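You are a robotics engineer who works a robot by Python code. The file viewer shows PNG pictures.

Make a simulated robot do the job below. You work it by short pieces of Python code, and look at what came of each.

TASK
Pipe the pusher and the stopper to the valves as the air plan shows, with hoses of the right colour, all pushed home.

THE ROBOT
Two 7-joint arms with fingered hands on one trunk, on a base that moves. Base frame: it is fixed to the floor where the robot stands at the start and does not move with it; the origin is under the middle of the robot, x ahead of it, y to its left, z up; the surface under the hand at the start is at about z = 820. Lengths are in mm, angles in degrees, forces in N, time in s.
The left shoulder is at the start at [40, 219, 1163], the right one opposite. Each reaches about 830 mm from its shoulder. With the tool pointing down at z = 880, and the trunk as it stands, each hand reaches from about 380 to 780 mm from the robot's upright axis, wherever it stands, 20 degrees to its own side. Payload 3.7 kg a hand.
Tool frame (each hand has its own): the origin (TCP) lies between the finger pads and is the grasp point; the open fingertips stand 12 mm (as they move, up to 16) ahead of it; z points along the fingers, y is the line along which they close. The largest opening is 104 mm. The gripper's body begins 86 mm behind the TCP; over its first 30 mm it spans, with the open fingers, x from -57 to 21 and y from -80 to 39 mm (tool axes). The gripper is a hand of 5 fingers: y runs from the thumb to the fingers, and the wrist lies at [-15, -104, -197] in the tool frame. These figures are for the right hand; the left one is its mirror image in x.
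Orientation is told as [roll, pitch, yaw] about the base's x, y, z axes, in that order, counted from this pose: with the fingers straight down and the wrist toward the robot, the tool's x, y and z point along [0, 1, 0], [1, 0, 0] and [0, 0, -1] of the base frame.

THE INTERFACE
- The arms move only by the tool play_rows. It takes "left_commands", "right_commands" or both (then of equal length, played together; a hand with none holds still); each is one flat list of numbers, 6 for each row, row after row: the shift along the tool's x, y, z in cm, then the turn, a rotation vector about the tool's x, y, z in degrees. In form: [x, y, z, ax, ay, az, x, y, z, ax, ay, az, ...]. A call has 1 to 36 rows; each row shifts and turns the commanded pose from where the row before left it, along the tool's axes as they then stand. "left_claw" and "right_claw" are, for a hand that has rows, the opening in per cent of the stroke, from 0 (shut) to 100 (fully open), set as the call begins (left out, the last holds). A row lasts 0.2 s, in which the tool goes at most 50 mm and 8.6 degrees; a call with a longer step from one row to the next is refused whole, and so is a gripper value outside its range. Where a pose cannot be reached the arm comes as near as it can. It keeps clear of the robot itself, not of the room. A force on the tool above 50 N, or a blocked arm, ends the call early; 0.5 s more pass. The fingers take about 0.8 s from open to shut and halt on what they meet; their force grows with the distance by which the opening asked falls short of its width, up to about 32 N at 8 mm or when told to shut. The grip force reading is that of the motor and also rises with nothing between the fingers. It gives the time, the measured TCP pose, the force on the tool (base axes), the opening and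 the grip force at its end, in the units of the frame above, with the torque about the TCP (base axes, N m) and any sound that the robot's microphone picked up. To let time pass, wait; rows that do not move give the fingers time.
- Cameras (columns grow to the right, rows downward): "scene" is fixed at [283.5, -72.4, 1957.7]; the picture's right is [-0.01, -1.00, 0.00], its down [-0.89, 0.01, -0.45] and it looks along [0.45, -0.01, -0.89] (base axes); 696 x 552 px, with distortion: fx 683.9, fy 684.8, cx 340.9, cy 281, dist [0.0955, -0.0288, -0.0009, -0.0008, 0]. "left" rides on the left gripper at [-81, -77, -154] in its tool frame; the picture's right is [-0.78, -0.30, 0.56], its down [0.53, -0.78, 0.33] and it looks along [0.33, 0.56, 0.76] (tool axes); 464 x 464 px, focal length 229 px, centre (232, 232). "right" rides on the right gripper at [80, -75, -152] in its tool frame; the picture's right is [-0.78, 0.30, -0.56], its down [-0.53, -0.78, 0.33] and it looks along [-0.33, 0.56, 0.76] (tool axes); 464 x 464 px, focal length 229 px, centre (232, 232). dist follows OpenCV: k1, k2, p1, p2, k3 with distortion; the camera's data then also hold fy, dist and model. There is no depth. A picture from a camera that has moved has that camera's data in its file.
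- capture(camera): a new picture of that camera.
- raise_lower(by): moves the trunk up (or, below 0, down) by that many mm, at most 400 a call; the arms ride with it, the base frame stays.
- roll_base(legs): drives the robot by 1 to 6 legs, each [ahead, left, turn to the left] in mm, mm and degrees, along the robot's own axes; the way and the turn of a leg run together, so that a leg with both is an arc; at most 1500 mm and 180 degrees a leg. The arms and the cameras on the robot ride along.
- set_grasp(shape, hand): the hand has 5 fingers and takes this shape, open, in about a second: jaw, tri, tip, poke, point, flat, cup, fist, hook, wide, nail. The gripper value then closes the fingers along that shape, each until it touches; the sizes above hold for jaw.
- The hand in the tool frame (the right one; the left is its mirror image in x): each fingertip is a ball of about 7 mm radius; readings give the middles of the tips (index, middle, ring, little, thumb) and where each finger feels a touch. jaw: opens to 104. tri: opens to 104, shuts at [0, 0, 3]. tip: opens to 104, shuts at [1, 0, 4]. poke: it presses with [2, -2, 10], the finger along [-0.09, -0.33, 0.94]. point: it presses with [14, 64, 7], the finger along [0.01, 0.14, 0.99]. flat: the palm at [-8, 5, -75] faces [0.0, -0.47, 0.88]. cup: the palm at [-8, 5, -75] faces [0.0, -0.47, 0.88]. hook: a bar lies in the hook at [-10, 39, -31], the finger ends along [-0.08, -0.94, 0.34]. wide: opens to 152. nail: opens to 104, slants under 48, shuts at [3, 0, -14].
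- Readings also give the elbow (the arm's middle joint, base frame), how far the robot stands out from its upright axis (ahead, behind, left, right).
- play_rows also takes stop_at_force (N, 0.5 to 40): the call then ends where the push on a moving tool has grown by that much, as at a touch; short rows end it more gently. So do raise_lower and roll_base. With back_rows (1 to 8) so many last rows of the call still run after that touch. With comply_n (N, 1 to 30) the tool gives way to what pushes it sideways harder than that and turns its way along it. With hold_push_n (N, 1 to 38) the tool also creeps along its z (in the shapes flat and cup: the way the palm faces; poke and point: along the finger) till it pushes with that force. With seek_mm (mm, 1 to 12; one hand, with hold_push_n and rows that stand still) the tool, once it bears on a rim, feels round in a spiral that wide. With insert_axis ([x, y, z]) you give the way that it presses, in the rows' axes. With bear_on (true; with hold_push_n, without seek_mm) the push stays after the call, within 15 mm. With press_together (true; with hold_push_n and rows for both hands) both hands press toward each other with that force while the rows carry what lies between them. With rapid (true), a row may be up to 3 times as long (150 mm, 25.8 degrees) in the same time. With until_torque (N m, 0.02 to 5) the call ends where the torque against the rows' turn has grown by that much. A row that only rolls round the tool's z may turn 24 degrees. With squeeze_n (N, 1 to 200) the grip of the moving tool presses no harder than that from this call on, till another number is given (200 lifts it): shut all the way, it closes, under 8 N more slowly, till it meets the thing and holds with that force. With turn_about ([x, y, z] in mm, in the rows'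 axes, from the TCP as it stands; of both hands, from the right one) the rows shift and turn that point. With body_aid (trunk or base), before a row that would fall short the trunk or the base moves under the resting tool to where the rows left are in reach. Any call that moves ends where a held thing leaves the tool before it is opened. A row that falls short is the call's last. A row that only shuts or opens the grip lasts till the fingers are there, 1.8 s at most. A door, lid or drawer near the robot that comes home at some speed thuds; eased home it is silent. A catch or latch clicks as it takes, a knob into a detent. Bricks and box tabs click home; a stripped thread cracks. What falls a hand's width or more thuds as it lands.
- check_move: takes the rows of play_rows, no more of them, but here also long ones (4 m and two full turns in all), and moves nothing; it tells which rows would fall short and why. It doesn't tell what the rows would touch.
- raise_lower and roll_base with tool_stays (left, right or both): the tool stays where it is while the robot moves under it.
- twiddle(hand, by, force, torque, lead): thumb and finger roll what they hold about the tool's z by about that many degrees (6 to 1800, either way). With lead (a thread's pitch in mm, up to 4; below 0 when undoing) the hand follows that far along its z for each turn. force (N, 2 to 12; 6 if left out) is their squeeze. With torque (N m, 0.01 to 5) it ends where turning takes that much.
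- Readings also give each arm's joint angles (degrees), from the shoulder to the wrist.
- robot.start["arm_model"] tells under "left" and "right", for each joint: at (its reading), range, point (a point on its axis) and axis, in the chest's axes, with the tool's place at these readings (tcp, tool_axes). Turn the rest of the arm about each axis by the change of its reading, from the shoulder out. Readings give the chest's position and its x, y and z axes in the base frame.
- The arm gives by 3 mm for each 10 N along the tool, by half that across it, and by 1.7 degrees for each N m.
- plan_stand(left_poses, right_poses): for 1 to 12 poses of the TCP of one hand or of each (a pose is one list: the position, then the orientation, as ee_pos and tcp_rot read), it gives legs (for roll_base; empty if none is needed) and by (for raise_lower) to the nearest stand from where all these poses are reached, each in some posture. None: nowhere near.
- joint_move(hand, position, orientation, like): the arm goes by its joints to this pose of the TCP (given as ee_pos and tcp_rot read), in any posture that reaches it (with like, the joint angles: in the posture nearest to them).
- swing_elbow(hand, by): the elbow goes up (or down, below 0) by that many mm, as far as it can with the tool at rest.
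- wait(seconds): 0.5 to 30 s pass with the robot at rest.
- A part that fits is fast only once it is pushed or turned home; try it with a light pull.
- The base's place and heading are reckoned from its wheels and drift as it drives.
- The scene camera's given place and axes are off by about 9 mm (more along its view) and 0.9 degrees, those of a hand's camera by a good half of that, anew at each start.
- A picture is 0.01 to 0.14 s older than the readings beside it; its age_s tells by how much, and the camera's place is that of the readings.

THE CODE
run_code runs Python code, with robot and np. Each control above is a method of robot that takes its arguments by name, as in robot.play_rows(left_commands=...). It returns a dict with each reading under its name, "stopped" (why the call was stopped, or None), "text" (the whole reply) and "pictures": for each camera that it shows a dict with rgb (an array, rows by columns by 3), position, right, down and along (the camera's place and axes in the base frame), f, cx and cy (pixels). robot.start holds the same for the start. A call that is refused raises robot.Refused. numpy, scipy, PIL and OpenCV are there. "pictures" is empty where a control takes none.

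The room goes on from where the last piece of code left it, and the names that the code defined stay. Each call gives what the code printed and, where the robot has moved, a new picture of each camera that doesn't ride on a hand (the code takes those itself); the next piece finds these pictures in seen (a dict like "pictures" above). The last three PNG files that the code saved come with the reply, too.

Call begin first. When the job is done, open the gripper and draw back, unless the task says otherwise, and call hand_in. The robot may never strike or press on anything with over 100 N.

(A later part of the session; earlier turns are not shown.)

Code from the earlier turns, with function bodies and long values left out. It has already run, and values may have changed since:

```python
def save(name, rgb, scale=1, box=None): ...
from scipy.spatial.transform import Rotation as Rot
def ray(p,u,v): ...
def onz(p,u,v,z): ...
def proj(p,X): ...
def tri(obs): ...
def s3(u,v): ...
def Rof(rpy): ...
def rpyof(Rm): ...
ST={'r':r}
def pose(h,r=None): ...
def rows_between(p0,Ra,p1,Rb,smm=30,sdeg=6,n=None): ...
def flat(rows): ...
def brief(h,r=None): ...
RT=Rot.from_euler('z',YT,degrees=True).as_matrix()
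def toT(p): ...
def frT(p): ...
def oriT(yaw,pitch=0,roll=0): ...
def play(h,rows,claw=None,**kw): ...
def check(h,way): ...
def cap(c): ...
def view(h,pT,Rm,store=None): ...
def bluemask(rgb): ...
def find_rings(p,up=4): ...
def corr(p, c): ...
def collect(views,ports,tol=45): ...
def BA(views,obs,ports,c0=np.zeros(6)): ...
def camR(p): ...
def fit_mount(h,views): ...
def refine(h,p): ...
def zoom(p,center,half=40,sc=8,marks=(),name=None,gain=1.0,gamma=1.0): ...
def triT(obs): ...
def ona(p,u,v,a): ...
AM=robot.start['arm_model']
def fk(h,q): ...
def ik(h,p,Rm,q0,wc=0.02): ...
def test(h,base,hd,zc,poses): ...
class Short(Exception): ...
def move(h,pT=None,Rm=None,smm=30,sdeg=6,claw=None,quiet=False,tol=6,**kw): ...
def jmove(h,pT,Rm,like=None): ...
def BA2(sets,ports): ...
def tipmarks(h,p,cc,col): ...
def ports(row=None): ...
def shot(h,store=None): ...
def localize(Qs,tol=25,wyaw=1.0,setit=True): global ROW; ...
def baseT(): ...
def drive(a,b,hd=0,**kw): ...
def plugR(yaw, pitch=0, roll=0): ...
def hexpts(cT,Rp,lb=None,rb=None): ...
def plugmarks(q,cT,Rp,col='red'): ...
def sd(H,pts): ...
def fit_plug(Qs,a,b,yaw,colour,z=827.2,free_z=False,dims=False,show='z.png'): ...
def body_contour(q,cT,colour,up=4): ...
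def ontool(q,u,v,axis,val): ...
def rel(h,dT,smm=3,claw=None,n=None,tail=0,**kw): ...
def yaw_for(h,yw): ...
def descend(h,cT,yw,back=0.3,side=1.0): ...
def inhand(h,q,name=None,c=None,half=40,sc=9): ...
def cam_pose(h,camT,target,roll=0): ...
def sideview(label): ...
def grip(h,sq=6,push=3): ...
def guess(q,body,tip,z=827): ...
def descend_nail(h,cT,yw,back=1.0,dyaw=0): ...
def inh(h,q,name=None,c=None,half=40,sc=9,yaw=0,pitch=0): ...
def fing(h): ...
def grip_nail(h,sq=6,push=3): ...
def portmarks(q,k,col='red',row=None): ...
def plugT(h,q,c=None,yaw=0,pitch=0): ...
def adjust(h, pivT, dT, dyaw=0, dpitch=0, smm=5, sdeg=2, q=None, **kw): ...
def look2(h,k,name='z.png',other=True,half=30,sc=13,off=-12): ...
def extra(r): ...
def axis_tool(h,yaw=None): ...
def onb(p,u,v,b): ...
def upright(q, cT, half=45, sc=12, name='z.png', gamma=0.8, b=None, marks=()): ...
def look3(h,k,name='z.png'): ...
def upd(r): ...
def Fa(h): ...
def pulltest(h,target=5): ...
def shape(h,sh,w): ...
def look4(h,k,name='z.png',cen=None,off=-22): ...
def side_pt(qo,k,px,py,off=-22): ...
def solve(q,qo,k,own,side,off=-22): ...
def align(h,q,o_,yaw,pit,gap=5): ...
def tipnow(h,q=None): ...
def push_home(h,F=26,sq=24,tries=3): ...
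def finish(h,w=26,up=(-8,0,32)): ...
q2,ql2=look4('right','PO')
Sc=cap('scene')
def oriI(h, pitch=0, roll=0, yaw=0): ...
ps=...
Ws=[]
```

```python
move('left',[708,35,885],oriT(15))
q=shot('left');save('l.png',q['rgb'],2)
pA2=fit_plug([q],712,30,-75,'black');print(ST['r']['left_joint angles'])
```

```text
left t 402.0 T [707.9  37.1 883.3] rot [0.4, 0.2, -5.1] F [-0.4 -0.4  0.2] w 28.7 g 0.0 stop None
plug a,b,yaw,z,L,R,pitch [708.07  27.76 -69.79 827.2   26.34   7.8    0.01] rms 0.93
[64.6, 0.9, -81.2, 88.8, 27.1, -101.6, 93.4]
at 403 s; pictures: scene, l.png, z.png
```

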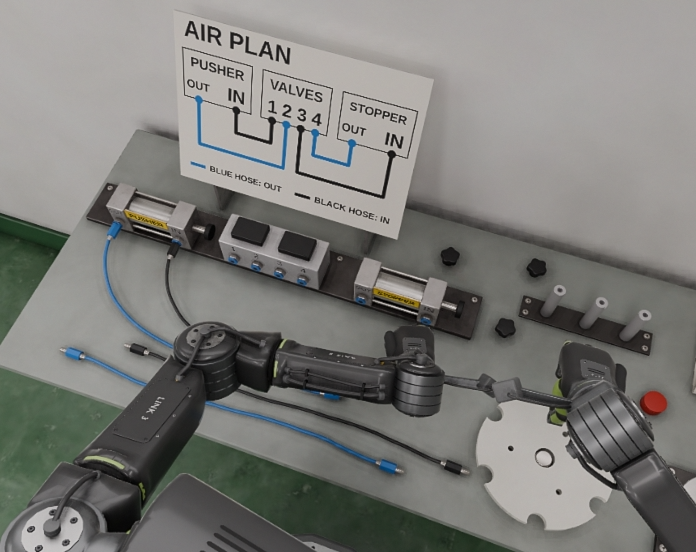

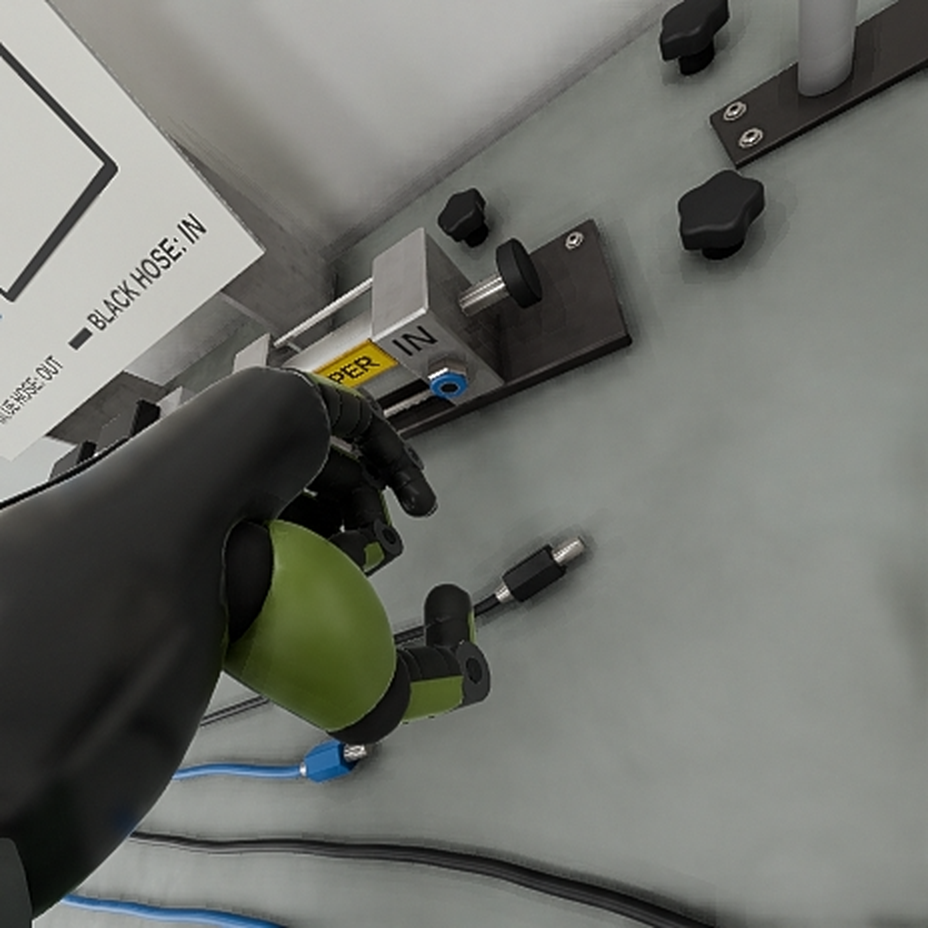

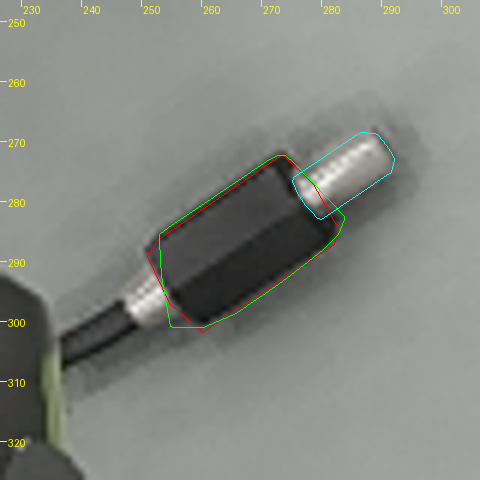

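```python
cT,yw=pA2
r=descend_nail('left',cT,yw,back=1.5)
assert toT(ST['r']['left_ee_pos'])[2]<816
grip_nail('left')
```

```text
left t 405.4 T [706.9  32.6 836.2] rot [-0.2, -0.3, 0.5] F [ 0.7  0.6 -0.8] w 28.7 g 0.0 stop None
err [ 0.47 -1.72]
left t 407.3 T [706.4  29.4 818.7] rot [-0.2, -0.2, 0.5] F [-0.4 -0.   1.5] w 28.7 g 0.0 stop None
left t 409.7 T [707.6  29.8 812.8] rot [-0.3, -0.3, 0.5] F [0.2 0.2 1.9] w 27.3 g 0.1 stop stopped in row 10 (left hand): the force on the tool changed by as much as was asked; the commanded pose now lies on the row's line, as far along as the tool got
  tips [[-2.1, 21.2, -14.1], [-3.3, -21.5, -14.6]] touch [[-5.7, 16.5, -7.4], None, None, None, None]
left t 412.2 T [705.9  28.5 812.3] rot [-0.4, -0.4, 0.3] F [-0.1  0.2  2.7] w 11.4 g 5.4 stop None
  tips [[-3.3, 11.8, -14.4], [-3.0, -14.9, -15.0]] touch [[-3.8, 9.4, -13.2], None, None, None, [-2.7, -9.1, -15.7]]
left t 412.9 T [705.9  28.6 812.3] rot [-0.4, -0.4, 0.3] F [ 0.9 -0.5  3.2] w 11.4 g 6.0 stop None
  tips [[-3.3, 11.8, -14.4], [-3.0, -14.9, -15.0]] touch [[-4.2, 9.7, -12.7], None, None, None, [-2.6, -8.8, -15.7]]
left t 414.3 T [705.5  30.1 821. ] rot [-0.4, -0.4, 0.4] F [-0.5 -0.4  0.2] w 10.7 g 6.3 stop None
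  tips [[-2.7, 12.5, -12.8], [-3.1, -13.9, -15.5]] touch [[-2.8, 8.4, -15.2], None, None, None, [-2.3, -8.5, -15.6]]
at 415 s; pictures: scene, z.png
```

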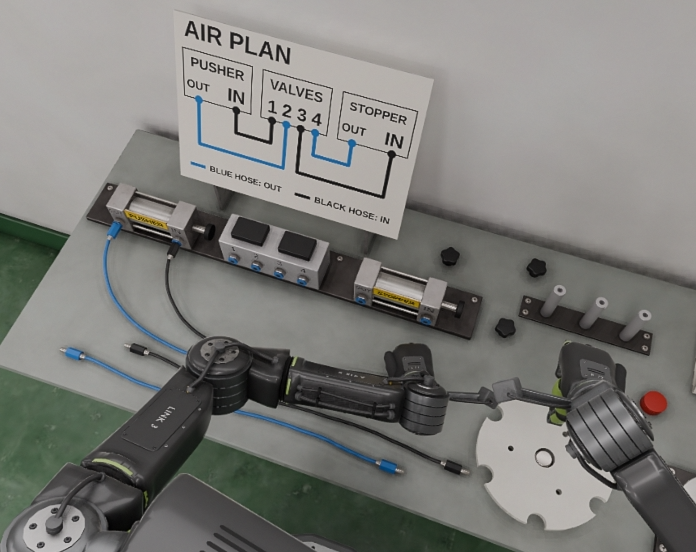

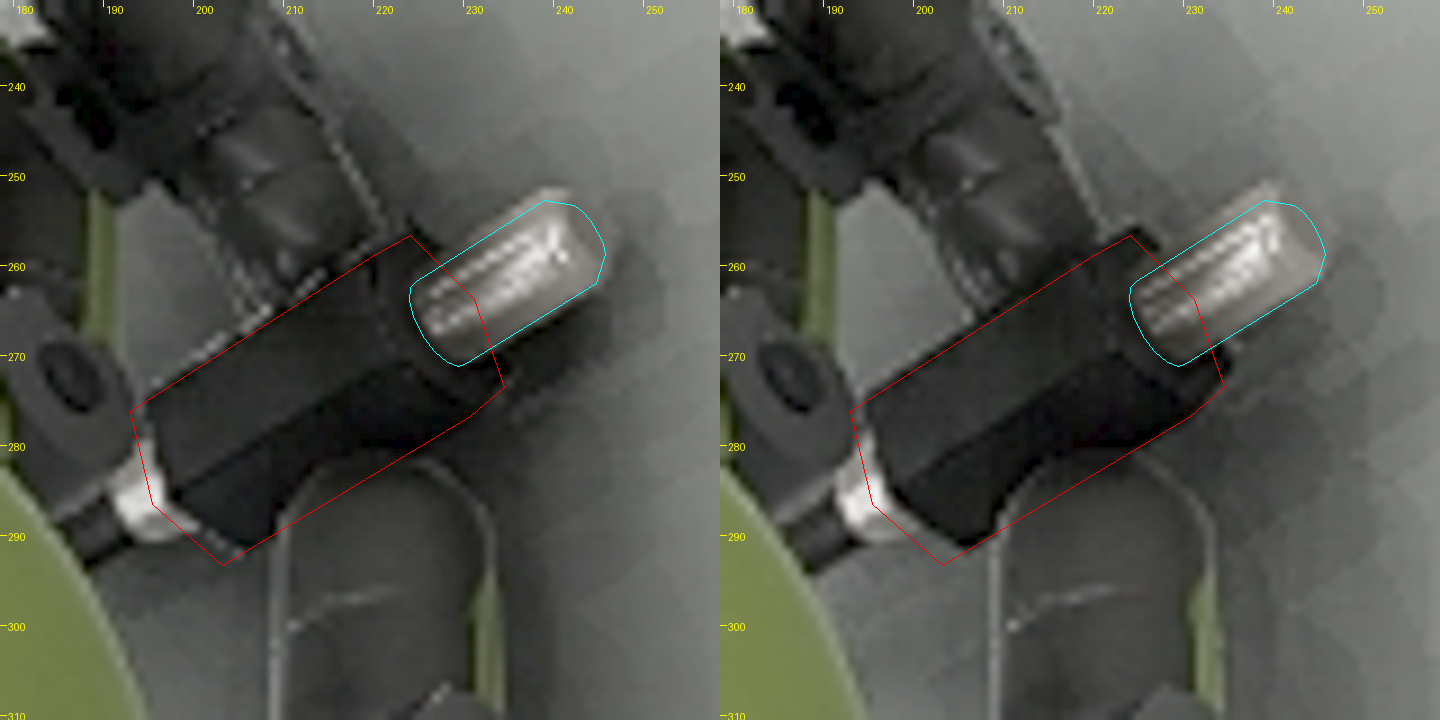

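```python
r=play('left',[[0]*6]*2,0,squeeze_n=10)
check('left',[([725,90,850],oriT(45)),([745,220,850],oriT(75)),([750,330,850],oriT(90)),([755,409,850],oriT(90)),([800,409,850],oriI('left',6))])
move('left',[725,90,850],oriT(45),smm=12,sdeg=4);fing('left')
move('left',[745,220,850],oriT(70),smm=15,sdeg=4);fing('left');print(ST['r']['left_joint angles'])
q=shot('left');inh('left',q,'z.png');qr=cap('right');save('r.png',qr['rgb'],2);save('l.png',q['rgb'],2)
```

```text
every row is in reach
left fingertips at the last pose, as now bent (base frame): [[901.0, 120.0, 864.0], [889.0, 109.0, 908.0], [874.0, 113.0, 918.0], [862.0, 115.0, 924.0], [891.0, 96.0, 864.0]]
left t 417.1 T [725.5  88.9 848.4] rot [0.2, -0.2, 25.0] F [-0.  -0.9 -0.3] w 11.6 g 10.3 stop None
  tips [[-4.6, 12.2, -15.2], [-3.1, -13.9, -15.5]] touch [[-3.6, 8.1, -15.8], None, None, None, [-3.3, -8.9, -17.5]]
left t 419.4 T [745.6 221.  851.6] rot [0.3, 0.3, 50.2] F [ 0.5 -1.  -0.5] w 11.6 g 10.1 stop None
  tips [[-4.6, 12.2, -15.2], [-2.5, -14.2, -16.1]] touch [[-4.2, 7.6, -16.2], None, None, None, [-3.2, -9.1, -17.6]]
[73.5, 15.0, -92.0, 81.0, 50.4, -108.8, 135.9]
at 421 s; pictures: scene, z.png, r.png, l.png
```

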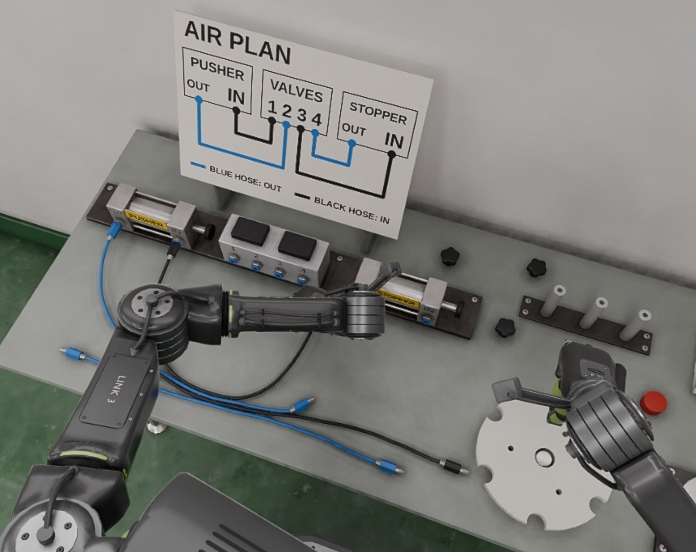

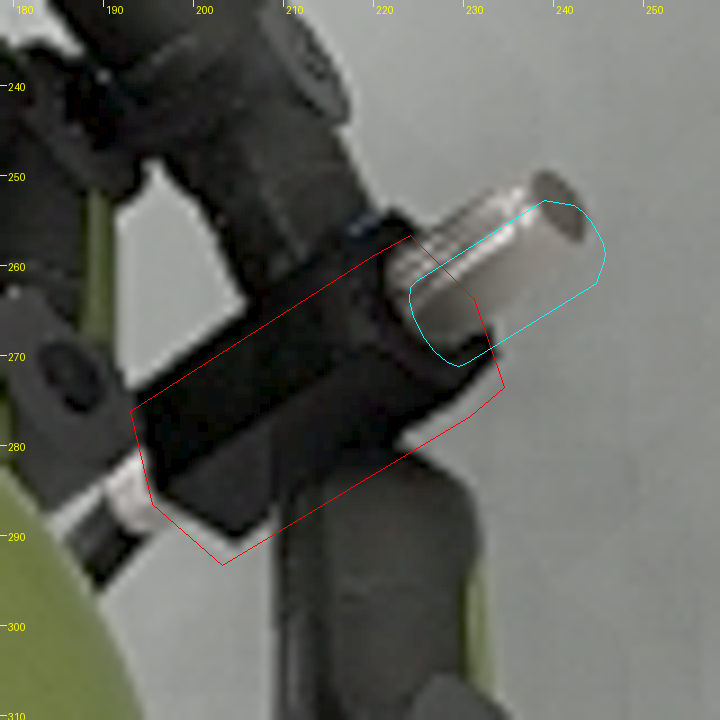

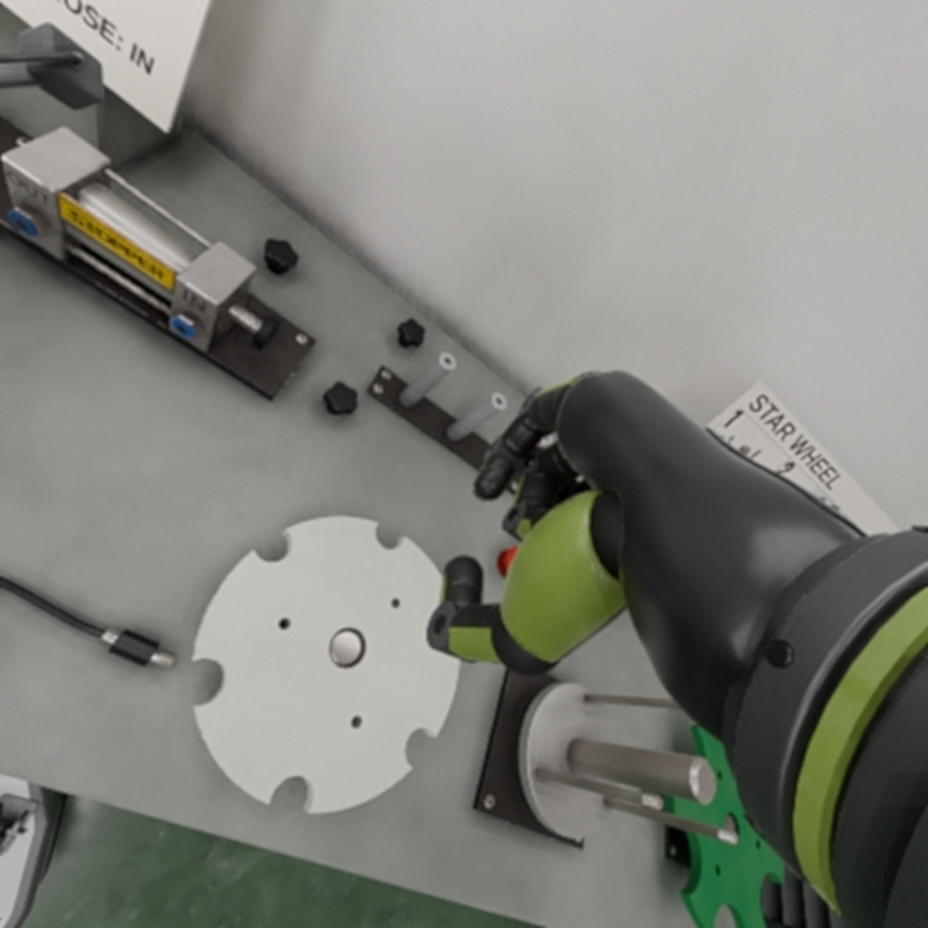

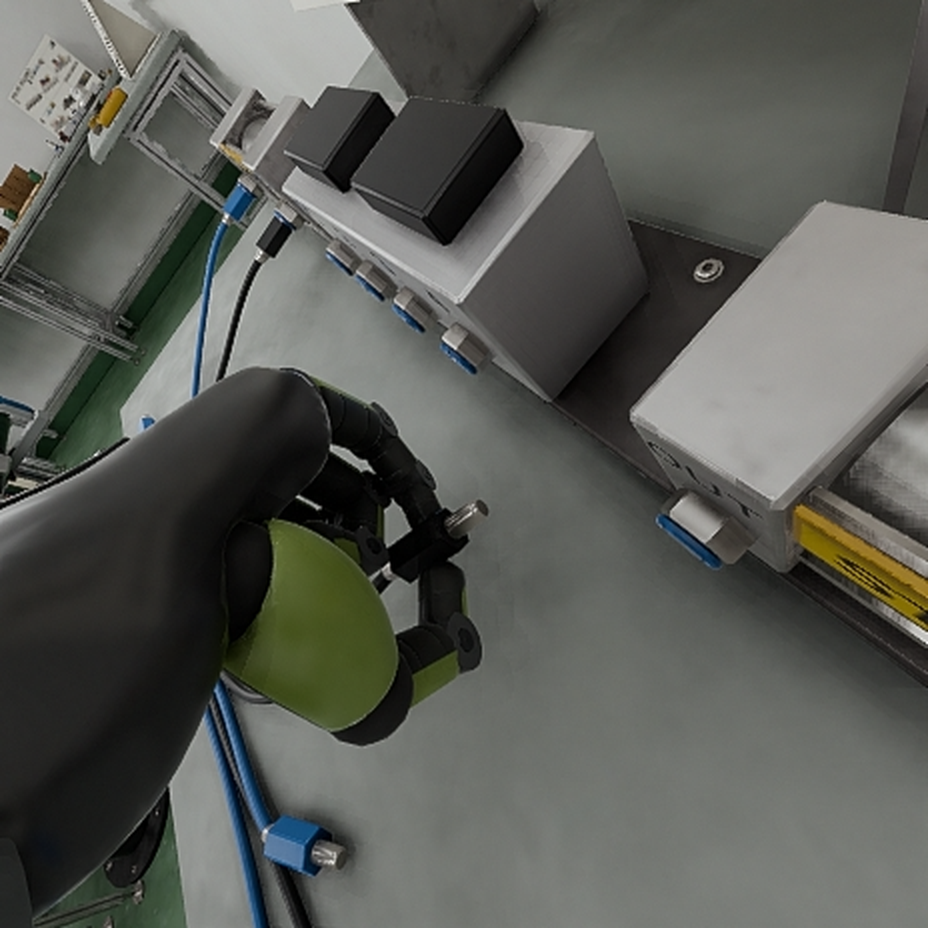

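```python
move('left',[755,320,850],oriT(85),smm=15,sdeg=4);fing('left');print(ST['r']['left_joint angles'])
Sc=cap('scene');save('s.png',Sc['rgb'],3,(0,220,400,520))
q=shot('left');inh('left',q,'z.png')
for roll in (-120,-135,-105):
    pT,Rt=cam_pose('right',np.array([772,75,905.]),[650,450,905],roll);print(pT,'wrist',pT+RT.T@Rt@np.array([-15,-104,-197]))
    check('right',[([660,-100,1050],oriT(20)),(pT+[0,-60,60],Rt),(pT,Rt)])
```

```text
left t 422.7 T [754.2 320.2 849.4] rot [-0.4, 0.2, 64.8] F [ 1.2 -0.2 -0.1] w 0.8 g 7.0 stop None
  tips [[-4.4, 4.8, -15.0], [-4.0, -9.2, -16.2]] touch [[-3.1, 3.2, -18.4], [4.4, 2.4, -31.7], None, None, [-1.0, -5.2, -18.3]]
[72.7, 25.9, -89.5, 81.0, 52.0, -109.2, 139.6]
[743.47 258.55 922.69] wrist [ 782.32   58.   1012.8 ]
right hand would fall short: row 8, 9, 10, 11, 12 (row 8: joint 5, 7 at its end (1 is at the shoulder); short by 7.0 mm and 4.0 degrees; the last pose is in reach with the trunk moved by -200.0 mm; with body_aid the robot looks for a place from which the rows are in reach)
right fingertips at the last pose, as now bent (base frame): [[763.0, -9.0, 922.0], [765.0, -45.0, 945.0], [763.0, -47.0, 965.0], [761.0, -49.0, 977.0], [796.0, -34.0, 928.0]]
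[738.15 256.82 929.76] wrist [ 755.64   49.32 1010.31]
right hand would fall short: row 8, 9, 10, 11, 12, 13 (row 8: joint 5, 7 at its end (1 is at the shoulder); short by 21.0 mm and 11.0 degrees; another posture of the arm reaches the last pose; with body_aid the robot looks for a place from which the rows are in reach)
right fingertips at the last pose, as now bent (base frame): [[759.0, -9.0, 923.0], [754.0, -44.0, 946.0], [747.0, -47.0, 964.0], [742.0, -48.0, 976.0], [789.0, -34.0, 937.0]]
[746.86 259.65 914.41] wrist [ 808.7    66.58 1007.95]
right hand would fall short: row 10, 11, 12 (row 10: joint 5, 7 at its end (1 is at the shoulder); short by 38.0 mm and 18.0 degrees; the last pose is in reach with the trunk moved by -200.0 mm; with body_aid the robot looks for a place from which the rows are in reach)
right fingertips at the last pose, as now bent (base frame): [[768.0, -9.0, 921.0], [775.0, -45.0, 943.0], [779.0, -48.0, 962.0], [780.0, -50.0, 974.0], [801.0, -35.0, 918.0]]
at 423 s; pictures: scene, s.png, z.png
```

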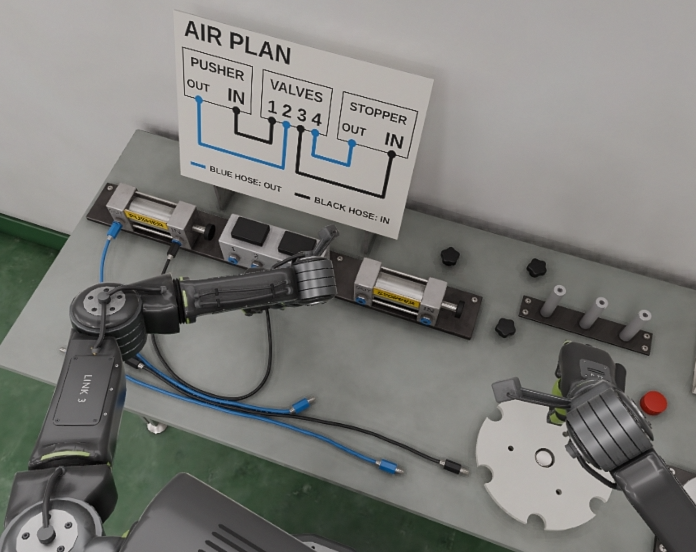

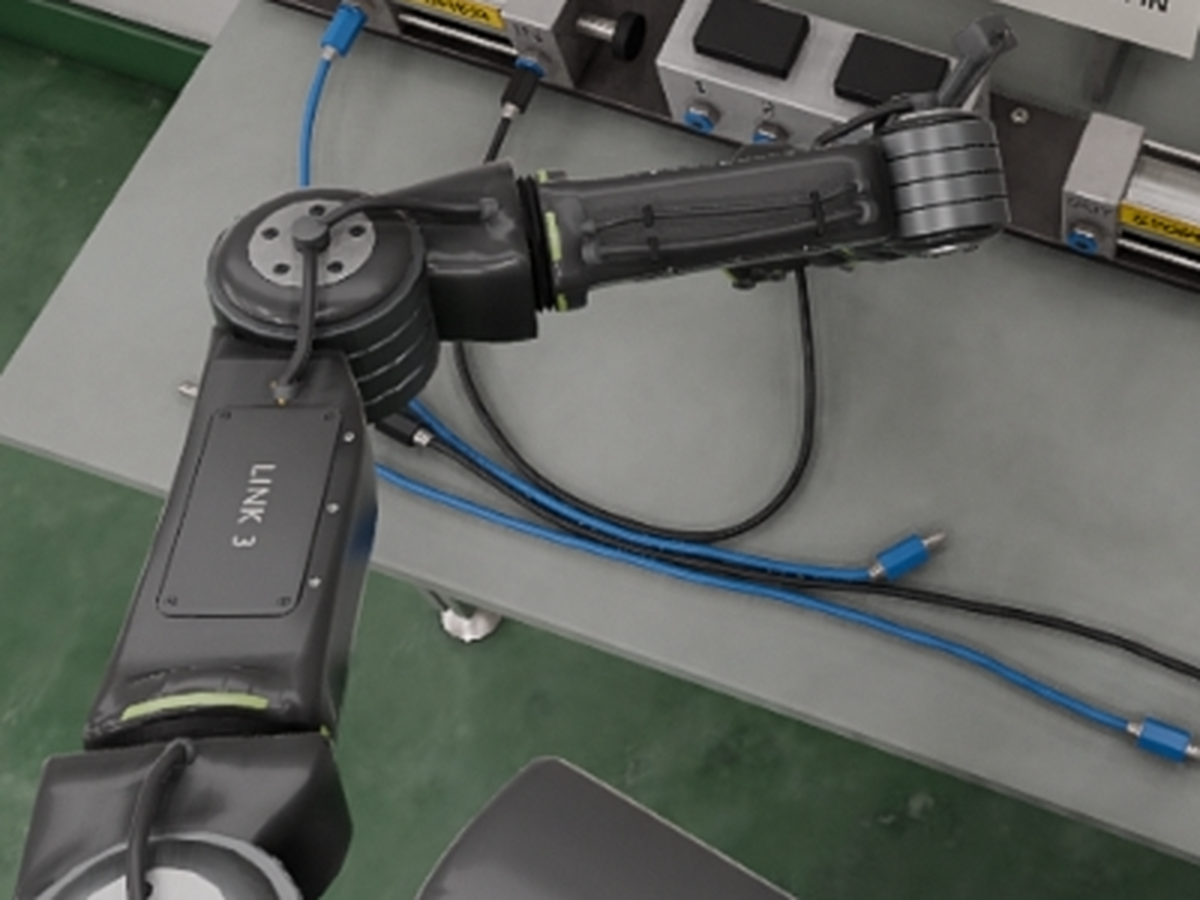

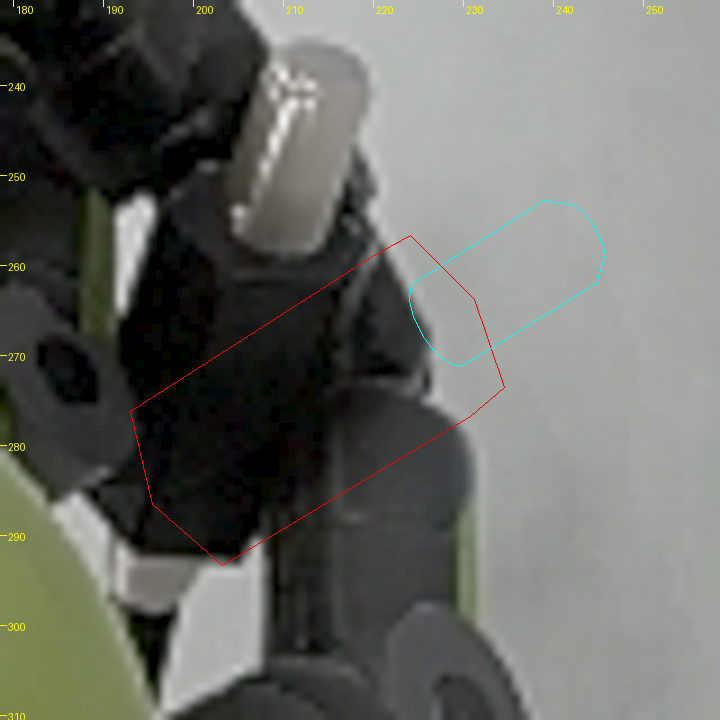

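```python
move('left',[735,310,825],oriT(75),smm=8)
r=rel('left',[0,0,-14],smm=1.5,stop_at_force=2.5);fing('left')
play('left',[[0]*6]*6,34);brief('left');fing('left')
q=shot('left');inh('left',q,'z.png')
r=rel('left',[0,0,20],smm=4,stop_at_force=2.5);fing('left')
r=rel('left',[0,0,50],smm=10)
q=shot('left');save('l.png',q['rgb'],2)
```

```text
left t 424.7 T [736.6 310.7 824.5] rot [0.4, -0.1, 54.9] F [ 0.8  0.4 -0.1] w 0.0 g 7.4 stop None
left t 427.3 T [737.2 310.1 812.1] rot [0.4, 0.0, 55.0] F [0.6 0.1 1.5] w 0.0 g 8.0 stop stopped in row 10 (left hand): the force on the tool changed by as much as was asked; the commanded pose now lies on the row's line, as far along as the tool got
  tips [[-4.5, 2.3, -14.1], [-4.2, -8.1, -15.5]] touch [None, [5.8, 2.2, -32.8], None, None, [-2.0, -5.0, -16.5]]
left t 429.9 T [737.1 309.9 812.4] rot [0.4, 0.0, 55.1] F [ 0.1 -0.2  1. ] w 35.4 g 0.1 stop None
  tips [[-2.0, 25.7, -13.5], [-2.1, -24.0, -14.7]] touch [[-4.6, 20.6, -6.5], None, None, None, None]
left t 431.8 T [735.4 309.3 832.2] rot [0.3, -0.1, 55.0] F [0.2 0.2 1.2] w 35.7 g 0.1 stop None
  tips [[-2.0, 25.7, -13.5], [-2.1, -24.0, -14.7]] touch None
left t 433.1 T [737.1 310.  884. ] rot [0.3, 0.0, 55.0] F [-0.7 -0.1  0. ] w 35.3 g 0.2 stop None
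at 434 s; pictures: scene, z.png, l.png
```

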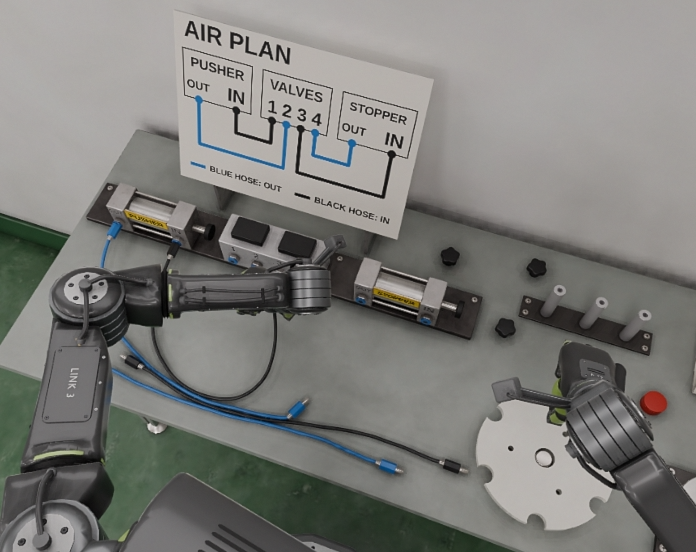

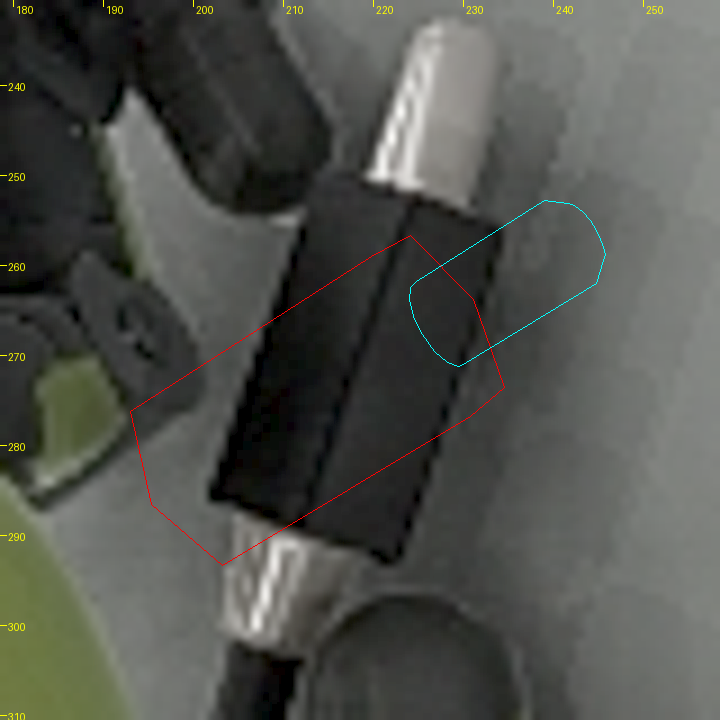

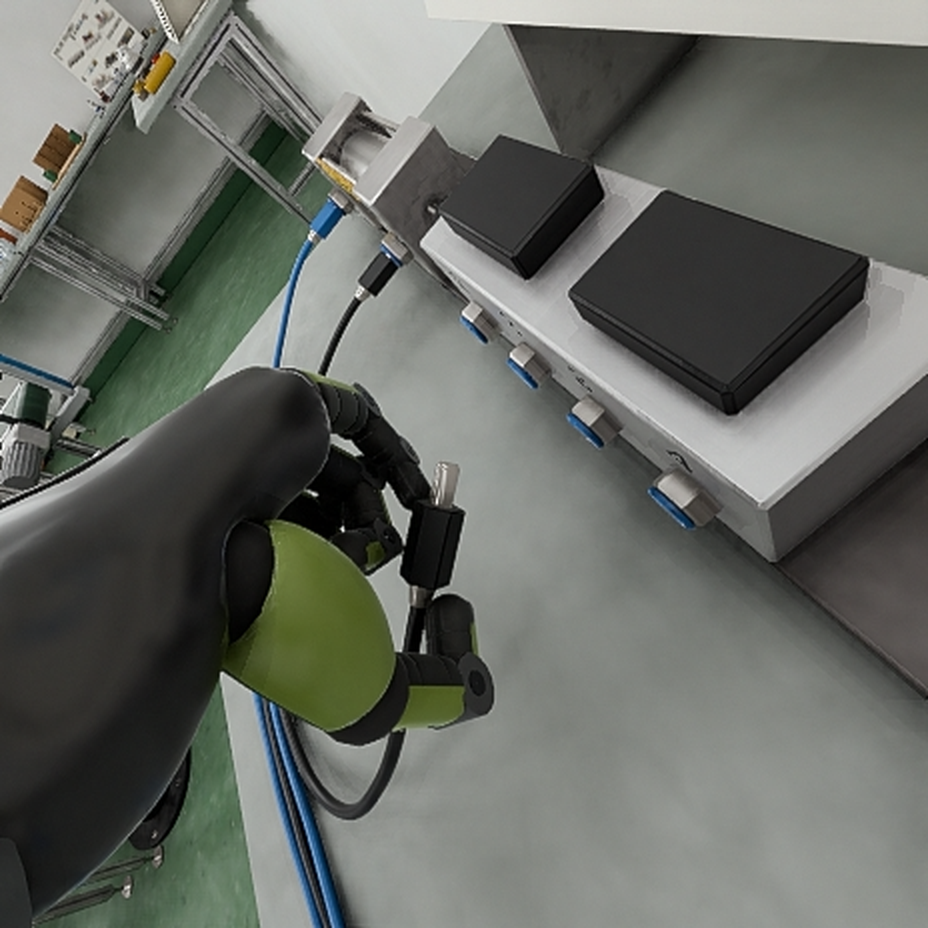

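```python
r=rel('left',[0,0,-62],smm=8,stop_at_force=3)
r=rel('left',[0,0,-6],smm=1.5,stop_at_force=2.5);fing('left')
play('left',[[0]*6]*6,47);brief('left');fing('left')
q=shot('left');save('l.png',q['rgb'],2)
```

```text
left t 436.7 T [734.1 309.8 820.7] rot [0.4, 0.1, 55.0] F [-0.7 -0.1 -0.5] w 35.3 g 0.0 stop None
left t 437.8 T [736.3 310.6 817.8] rot [0.2, 0.0, 54.8] F [ 0.3 -0.5 -0.1] w 35.3 g 0.0 stop None
  tips [[-2.0, 25.7, -13.5], [-2.1, -24.0, -14.7]] touch None
left t 439.4 T [736.2 310.8 817.9] rot [0.4, 0.1, 55.0] F [ 0.1 -0.2 -0.2] w 49.7 g 0.0 stop None
  tips [[-1.3, 32.2, -13.0], [-0.5, -31.0, -14.0]] touch None
at 440 s; pictures: scene, l.png
```

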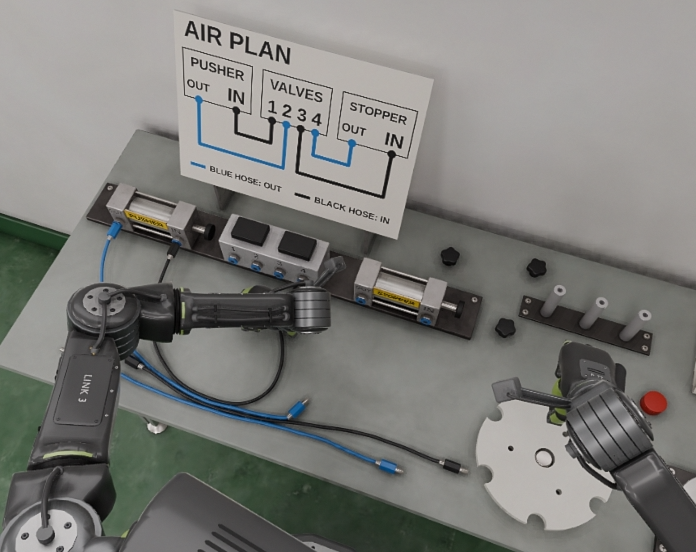

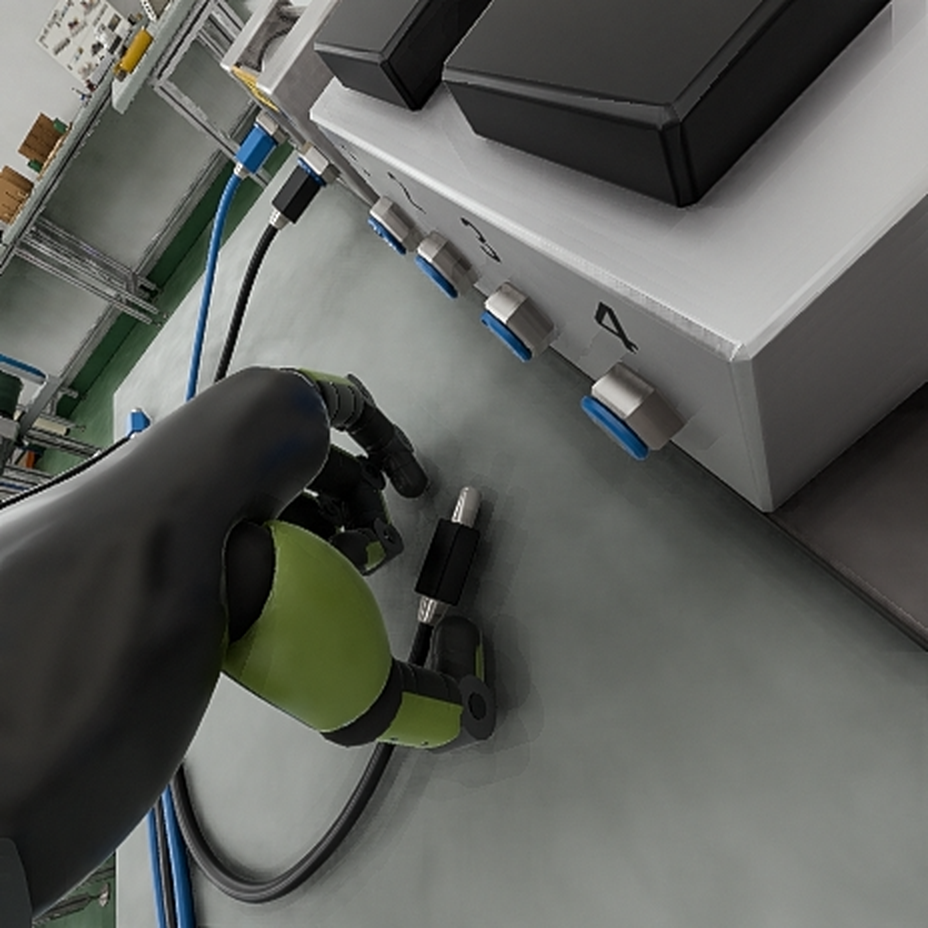

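```python
r=rel('left',[0,0,15],smm=3);r=rel('left',[0,0,50],smm=10,claw=27)
q=shot('left');save('l.png',q['rgb'],2)
```

```text
left t 441.2 T [734.6 309.1 829.2] rot [0.3, 0.1, 54.8] F [ 0.3  0.3 -0.8] w 49.7 g 0.0 stop None
left t 442.7 T [735.8 310.2 879.8] rot [0.2, 0.0, 55.0] F [-0.2  0.2  0.2] w 27.8 g 0.1 stop None
at 443 s; pictures: scene, l.png
```

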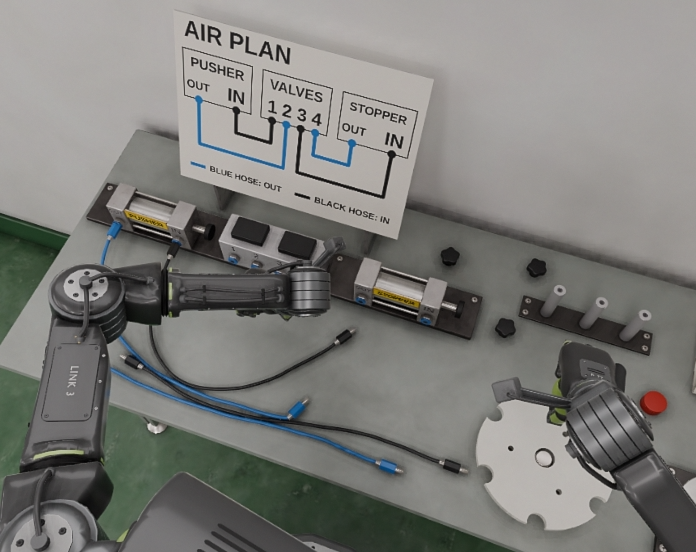

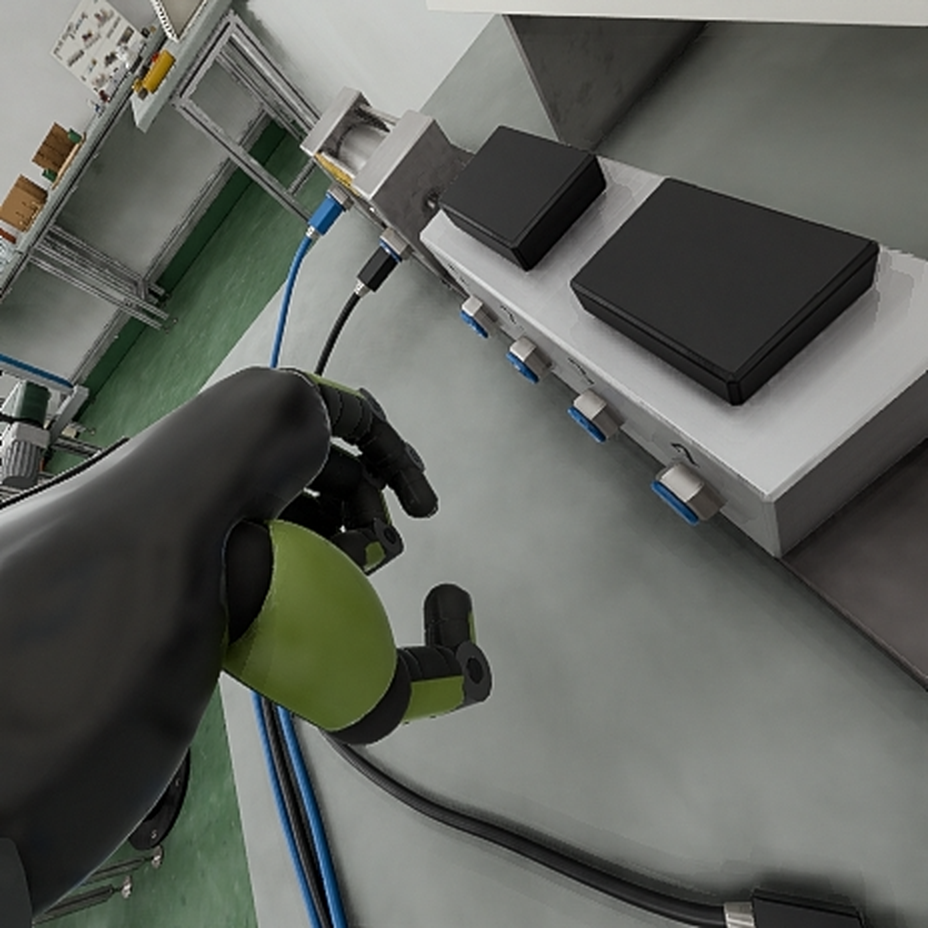

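```python
def chestF():
    r=ST['r'];return np.array(r['chest position']),np.array(r['chest axes']).T
def ikT(h,pT,Rm,q0=None,n=0,seed=0):
    o,Rb=chestF();rg=np.array(AM[h]['range']);rs=np.random.RandomState(seed)
    seeds=[np.array(ST['r'][h+'_joint angles']) if q0 is None else np.array(q0)]+[rs.uniform(rg[:,0],rg[:,1])*0.8 for i in range(n)]
    out=[]
    for s in seeds:
        qq,e,m=ik(h,Rb.T@(frT(pT)-o),Rb.T@Rm,s)
        if e<2: out.append((m,qq,toT(o+Rb@fk(h,qq)[2][3])))
    return sorted(out,key=lambda x:-x[0])
for roll in (-120,-140,-160):
    pT,Rt=cam_pose('right',np.array([772,75,905.]),[650,450,905],roll);print(roll,pT)
    seen_=[]
    for m,qq,el in ikT('right',pT,Rt,n=10):
        if any(np.abs(qq-s).max()<15 for s in seen_): continue
        seen_.append(qq);print('  ',round(m),np.round(qq),'elbow',np.round(el))
```

```text
-120 [743.47 258.55 922.69]
   29 [ 68.   6. -83.  49. -36.  65.   2.] elbow [ 561. -124. 1075.]
   28 [ 62.   5. -68.  49. -52.  70.   7.] elbow [ 549. -117. 1047.]
   4 [  53.   -1.  -44.   49.  103.  -80. -168.] elbow [ 529.  -89. 1013.]
-140 [736.01 256.12 931.76]
   36 [ 63.  13. -79.  65. -44.  54. -11.] elbow [ 546. -163. 1053.]
   34 [ 56.  11. -64.  65. -60.  60.  -4.] elbow [ 530. -150. 1019.]
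   5 [ 66.  14. -83.  65. 141. -52. 167.] elbow [ 551. -165. 1063.]
   0 [  37.  -23.    5.   64.   51. -102.  172.] elbow [459.  14. 968.]
-160 [726.06 252.88 937.61]
   41 [ 69.  18. -96.  74. -21.  37. -43.] elbow [ 551. -190. 1080.]
   41 [ 59.  18. -78.  74. -46.  43. -29.] elbow [ 530. -187. 1034.]
   38 [ 51.  15. -65.  74. -61.  50. -22.] elbow [ 512. -175. 1002.]
   32 [ 41.   9. -46.  74. -80.  62. -17.] elbow [ 484. -142.  962.]
   19 [ 57.  17. -74.  74. 130. -45. 153.] elbow [ 525. -185. 1025.]
   11 [ 30. -12. -12.  74.  68. -87. 160.] elbow [438. -39. 932.]
   9 [ 39.   6. -41.  74.  95. -66. 163.] elbow [ 476. -129.  953.]
at 443 s; pictures: none, as the robot has not moved
```

```python
VP,VR_=cam_pose('right',np.array([775,75,905.]),[655,450,905],-140)
jmove('right',[690,-70,1040],VR_,[75,30,-90,110,-44,54,-11])
check('right',[(VP+[0,-100,40],VR_),(VP,VR_)])
Sc=cap('scene');X,yw=guess(Sc,(344,337),(354,330));X=X+[12,-4,0]
move('left',[X[0]-10,X[1]+3,885],oriT(yw+90))
q=shot('left');save('l.png',q['rgb'],2)
pA2=fit_plug([q],X[0],X[1],yw,'black');print(ST['r']['left_joint angles'])
```

```text
right t 446.7 T [ 689.1  -70.2 1040.5] rot [-83.7, 24.0, 140.4] F [-0.7  0.4 -0.3] w 28.2 g 0.1 stop None
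   joints [60.6, 59.8, -60.9, 86.9, -34.2, 81.9, -11.0]
every row is in reach
right fingertips at the last pose, as now bent (base frame): [[761.0, -11.0, 922.0], [754.0, -47.0, 944.0], [746.0, -49.0, 962.0], [740.0, -51.0, 973.0], [790.0, -37.0, 939.0]]
guess [731.97 177.39 827.  ] -33.77671780703163
left t 448.2 T [732.8 173.8 884.4] rot [-0.3, -0.3, 36.1] F [-0.6  0.4 -0.1] w 28.4 g 0.1 stop None
plug a,b,yaw,z,L,R,pitch [746.87 169.67 -38.76 827.2   33.5    8.04   0.01] rms 2.01
[83.7, 11.9, -101.3, 88.7, 57.4, -103.8, 134.8]
at 449 s; pictures: scene, l.png, z.png
```

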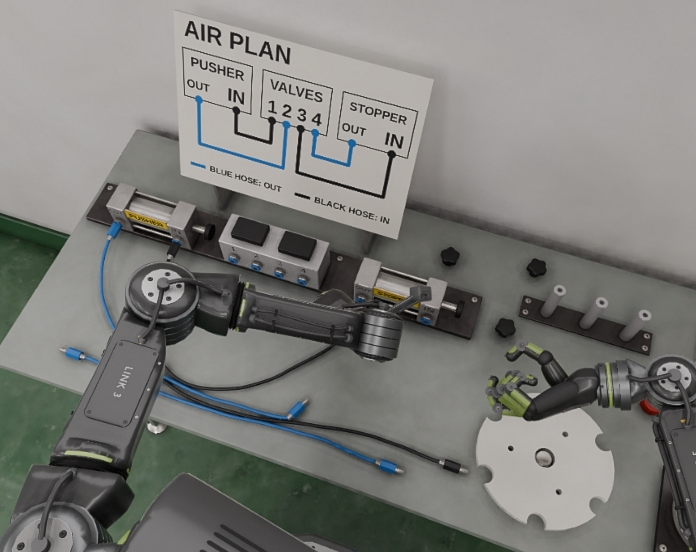

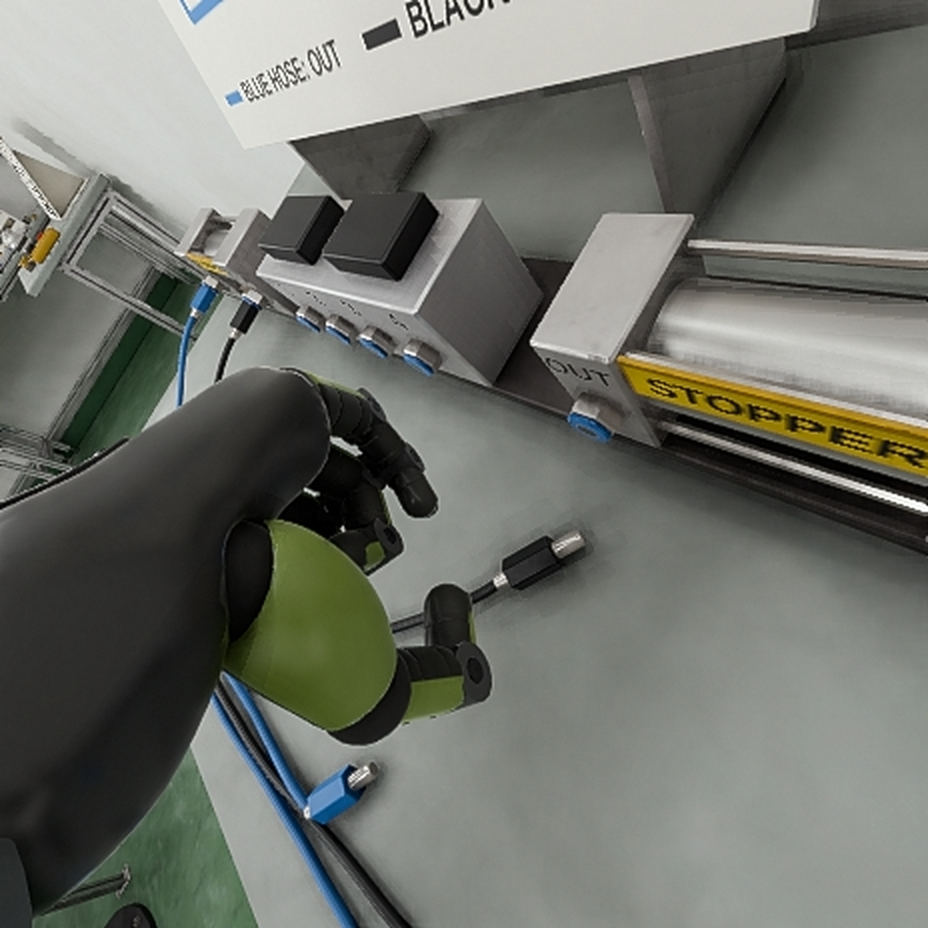

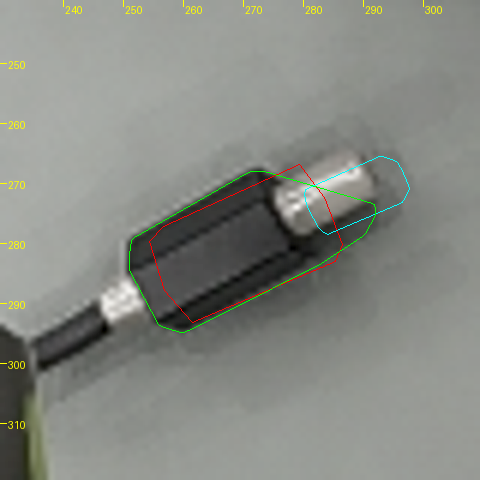

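```python
def manual(q,tip,ferend,z=827.5):
    A=toT(onz(q,*tip,z));B=toT(onz(q,*ferend,z));d=(A-B)/np.linalg.norm(A-B);yw=np.degrees(np.arctan2(d[1],d[0]))
    cT=((A-26.3*d)+(B+21*d))/2;print('len',np.linalg.norm(A-B),cT,yw);return cT,yw
def descend_nail(h,cT,yw,back=2.0,dyaw=0,roll=5):
    s=1 if h=='right' else -1
    ax=plugR(yw)[:,0];Rg=oriT(yaw_for(h,yw)+dyaw)@Rot.from_euler('x',roll,degrees=True).as_matrix()
    g=cT-back*ax-RT.T@Rg@np.array([2.8*s,-0.7,-14])
    r=move(h,[g[0],g[1],836],Rg,smm=8,stop_at_force=2.5)
    if r['stopped']: fing(h);raise Short()
    q=shot(h);t=(toT(q['tcp'])+toT(ST['r'][h+'_ee_pos']))/2;e=g-t;print('err',e[:2])
    r=rel(h,[e[0],e[1],820-t[2]],smm=4,stop_at_force=2.5)
    if not r['stopped']: r=rel(h,[0,0,-11],smm=1,stop_at_force=2.5)
    fing(h);return r
cT,yw=manual(q,(290.5,268.7),(247,291))
zoom(q,proj(q,frT(cT)),40,6,plugmarks(q,cT,plugR(yw)),'z2.png',gamma=.7)
r=descend_nail('left',cT,yw,back=2.5)
assert toT(ST['r']['left_ee_pos'])[2]<817
grip_nail('left',push=2)
```

```text
len 48.19000258861964 [743.3  173.23 827.5 ] -35.55901159811429
left t 451.0 T [739.5 176.7 837.1] rot [-0.1, 5.2, 34.4] F [-0.   0.3  0. ] w 28.4 g 0.0 stop None
err [-0.83 -1.03]
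left t 452.9 T [739.5 174.5 820.2] rot [0.0, 5.2, 34.4] F [-0.2  0.   0. ] w 28.4 g 0.0 stop None
left t 455.1 T [739.  175.3 815.3] rot [-0.1, 5.1, 34.4] F [-0.6  0.3  1.5] w 28.5 g 0.1 stop stopped in row 8 (left hand): the force on the tool changed by as much as was asked; the commanded pose now lies on the row's line, as far along as the tool got
  tips [[-1.2, 21.3, -13.8], [-2.1, -22.8, -15.1]] touch [[-5.5, 26.1, -6.5], None, None, None, None]
left t 457.7 T [739.2 175.1 814.8] rot [-0.1, 5.0, 34.6] F [-0.3 -0.2  1.5] w 10.0 g 6.0 stop None
  tips [[-3.6, 10.7, -13.2], [-3.4, -14.0, -14.4]] touch [[-3.5, 8.0, -11.9], None, None, None, [-3.6, -7.5, -14.9]]
left t 458.4 T [739.1 175.  814.8] rot [-0.1, 4.9, 34.6] F [0.2 0.2 2.8] w 10.1 g 5.8 stop None
  tips [[-3.6, 10.7, -13.2], [-3.4, -14.0, -14.4]] touch [[-4.1, 8.6, -12.3], None, None, None, [-2.9, -7.9, -14.7]]
left t 460.0 T [737.9 176.1 824.1] rot [-0.1, 5.0, 34.6] F [ 0.5 -0.7 -0.4] w 9.9 g 5.7 stop None
  tips [[-3.7, 10.8, -12.9], [-3.4, -14.0, -14.4]] touch [[-3.9, 7.2, -14.1], None, None, None, [-3.1, -8.2, -15.2]]
at 460 s; pictures: scene, z2.png, z.png
```

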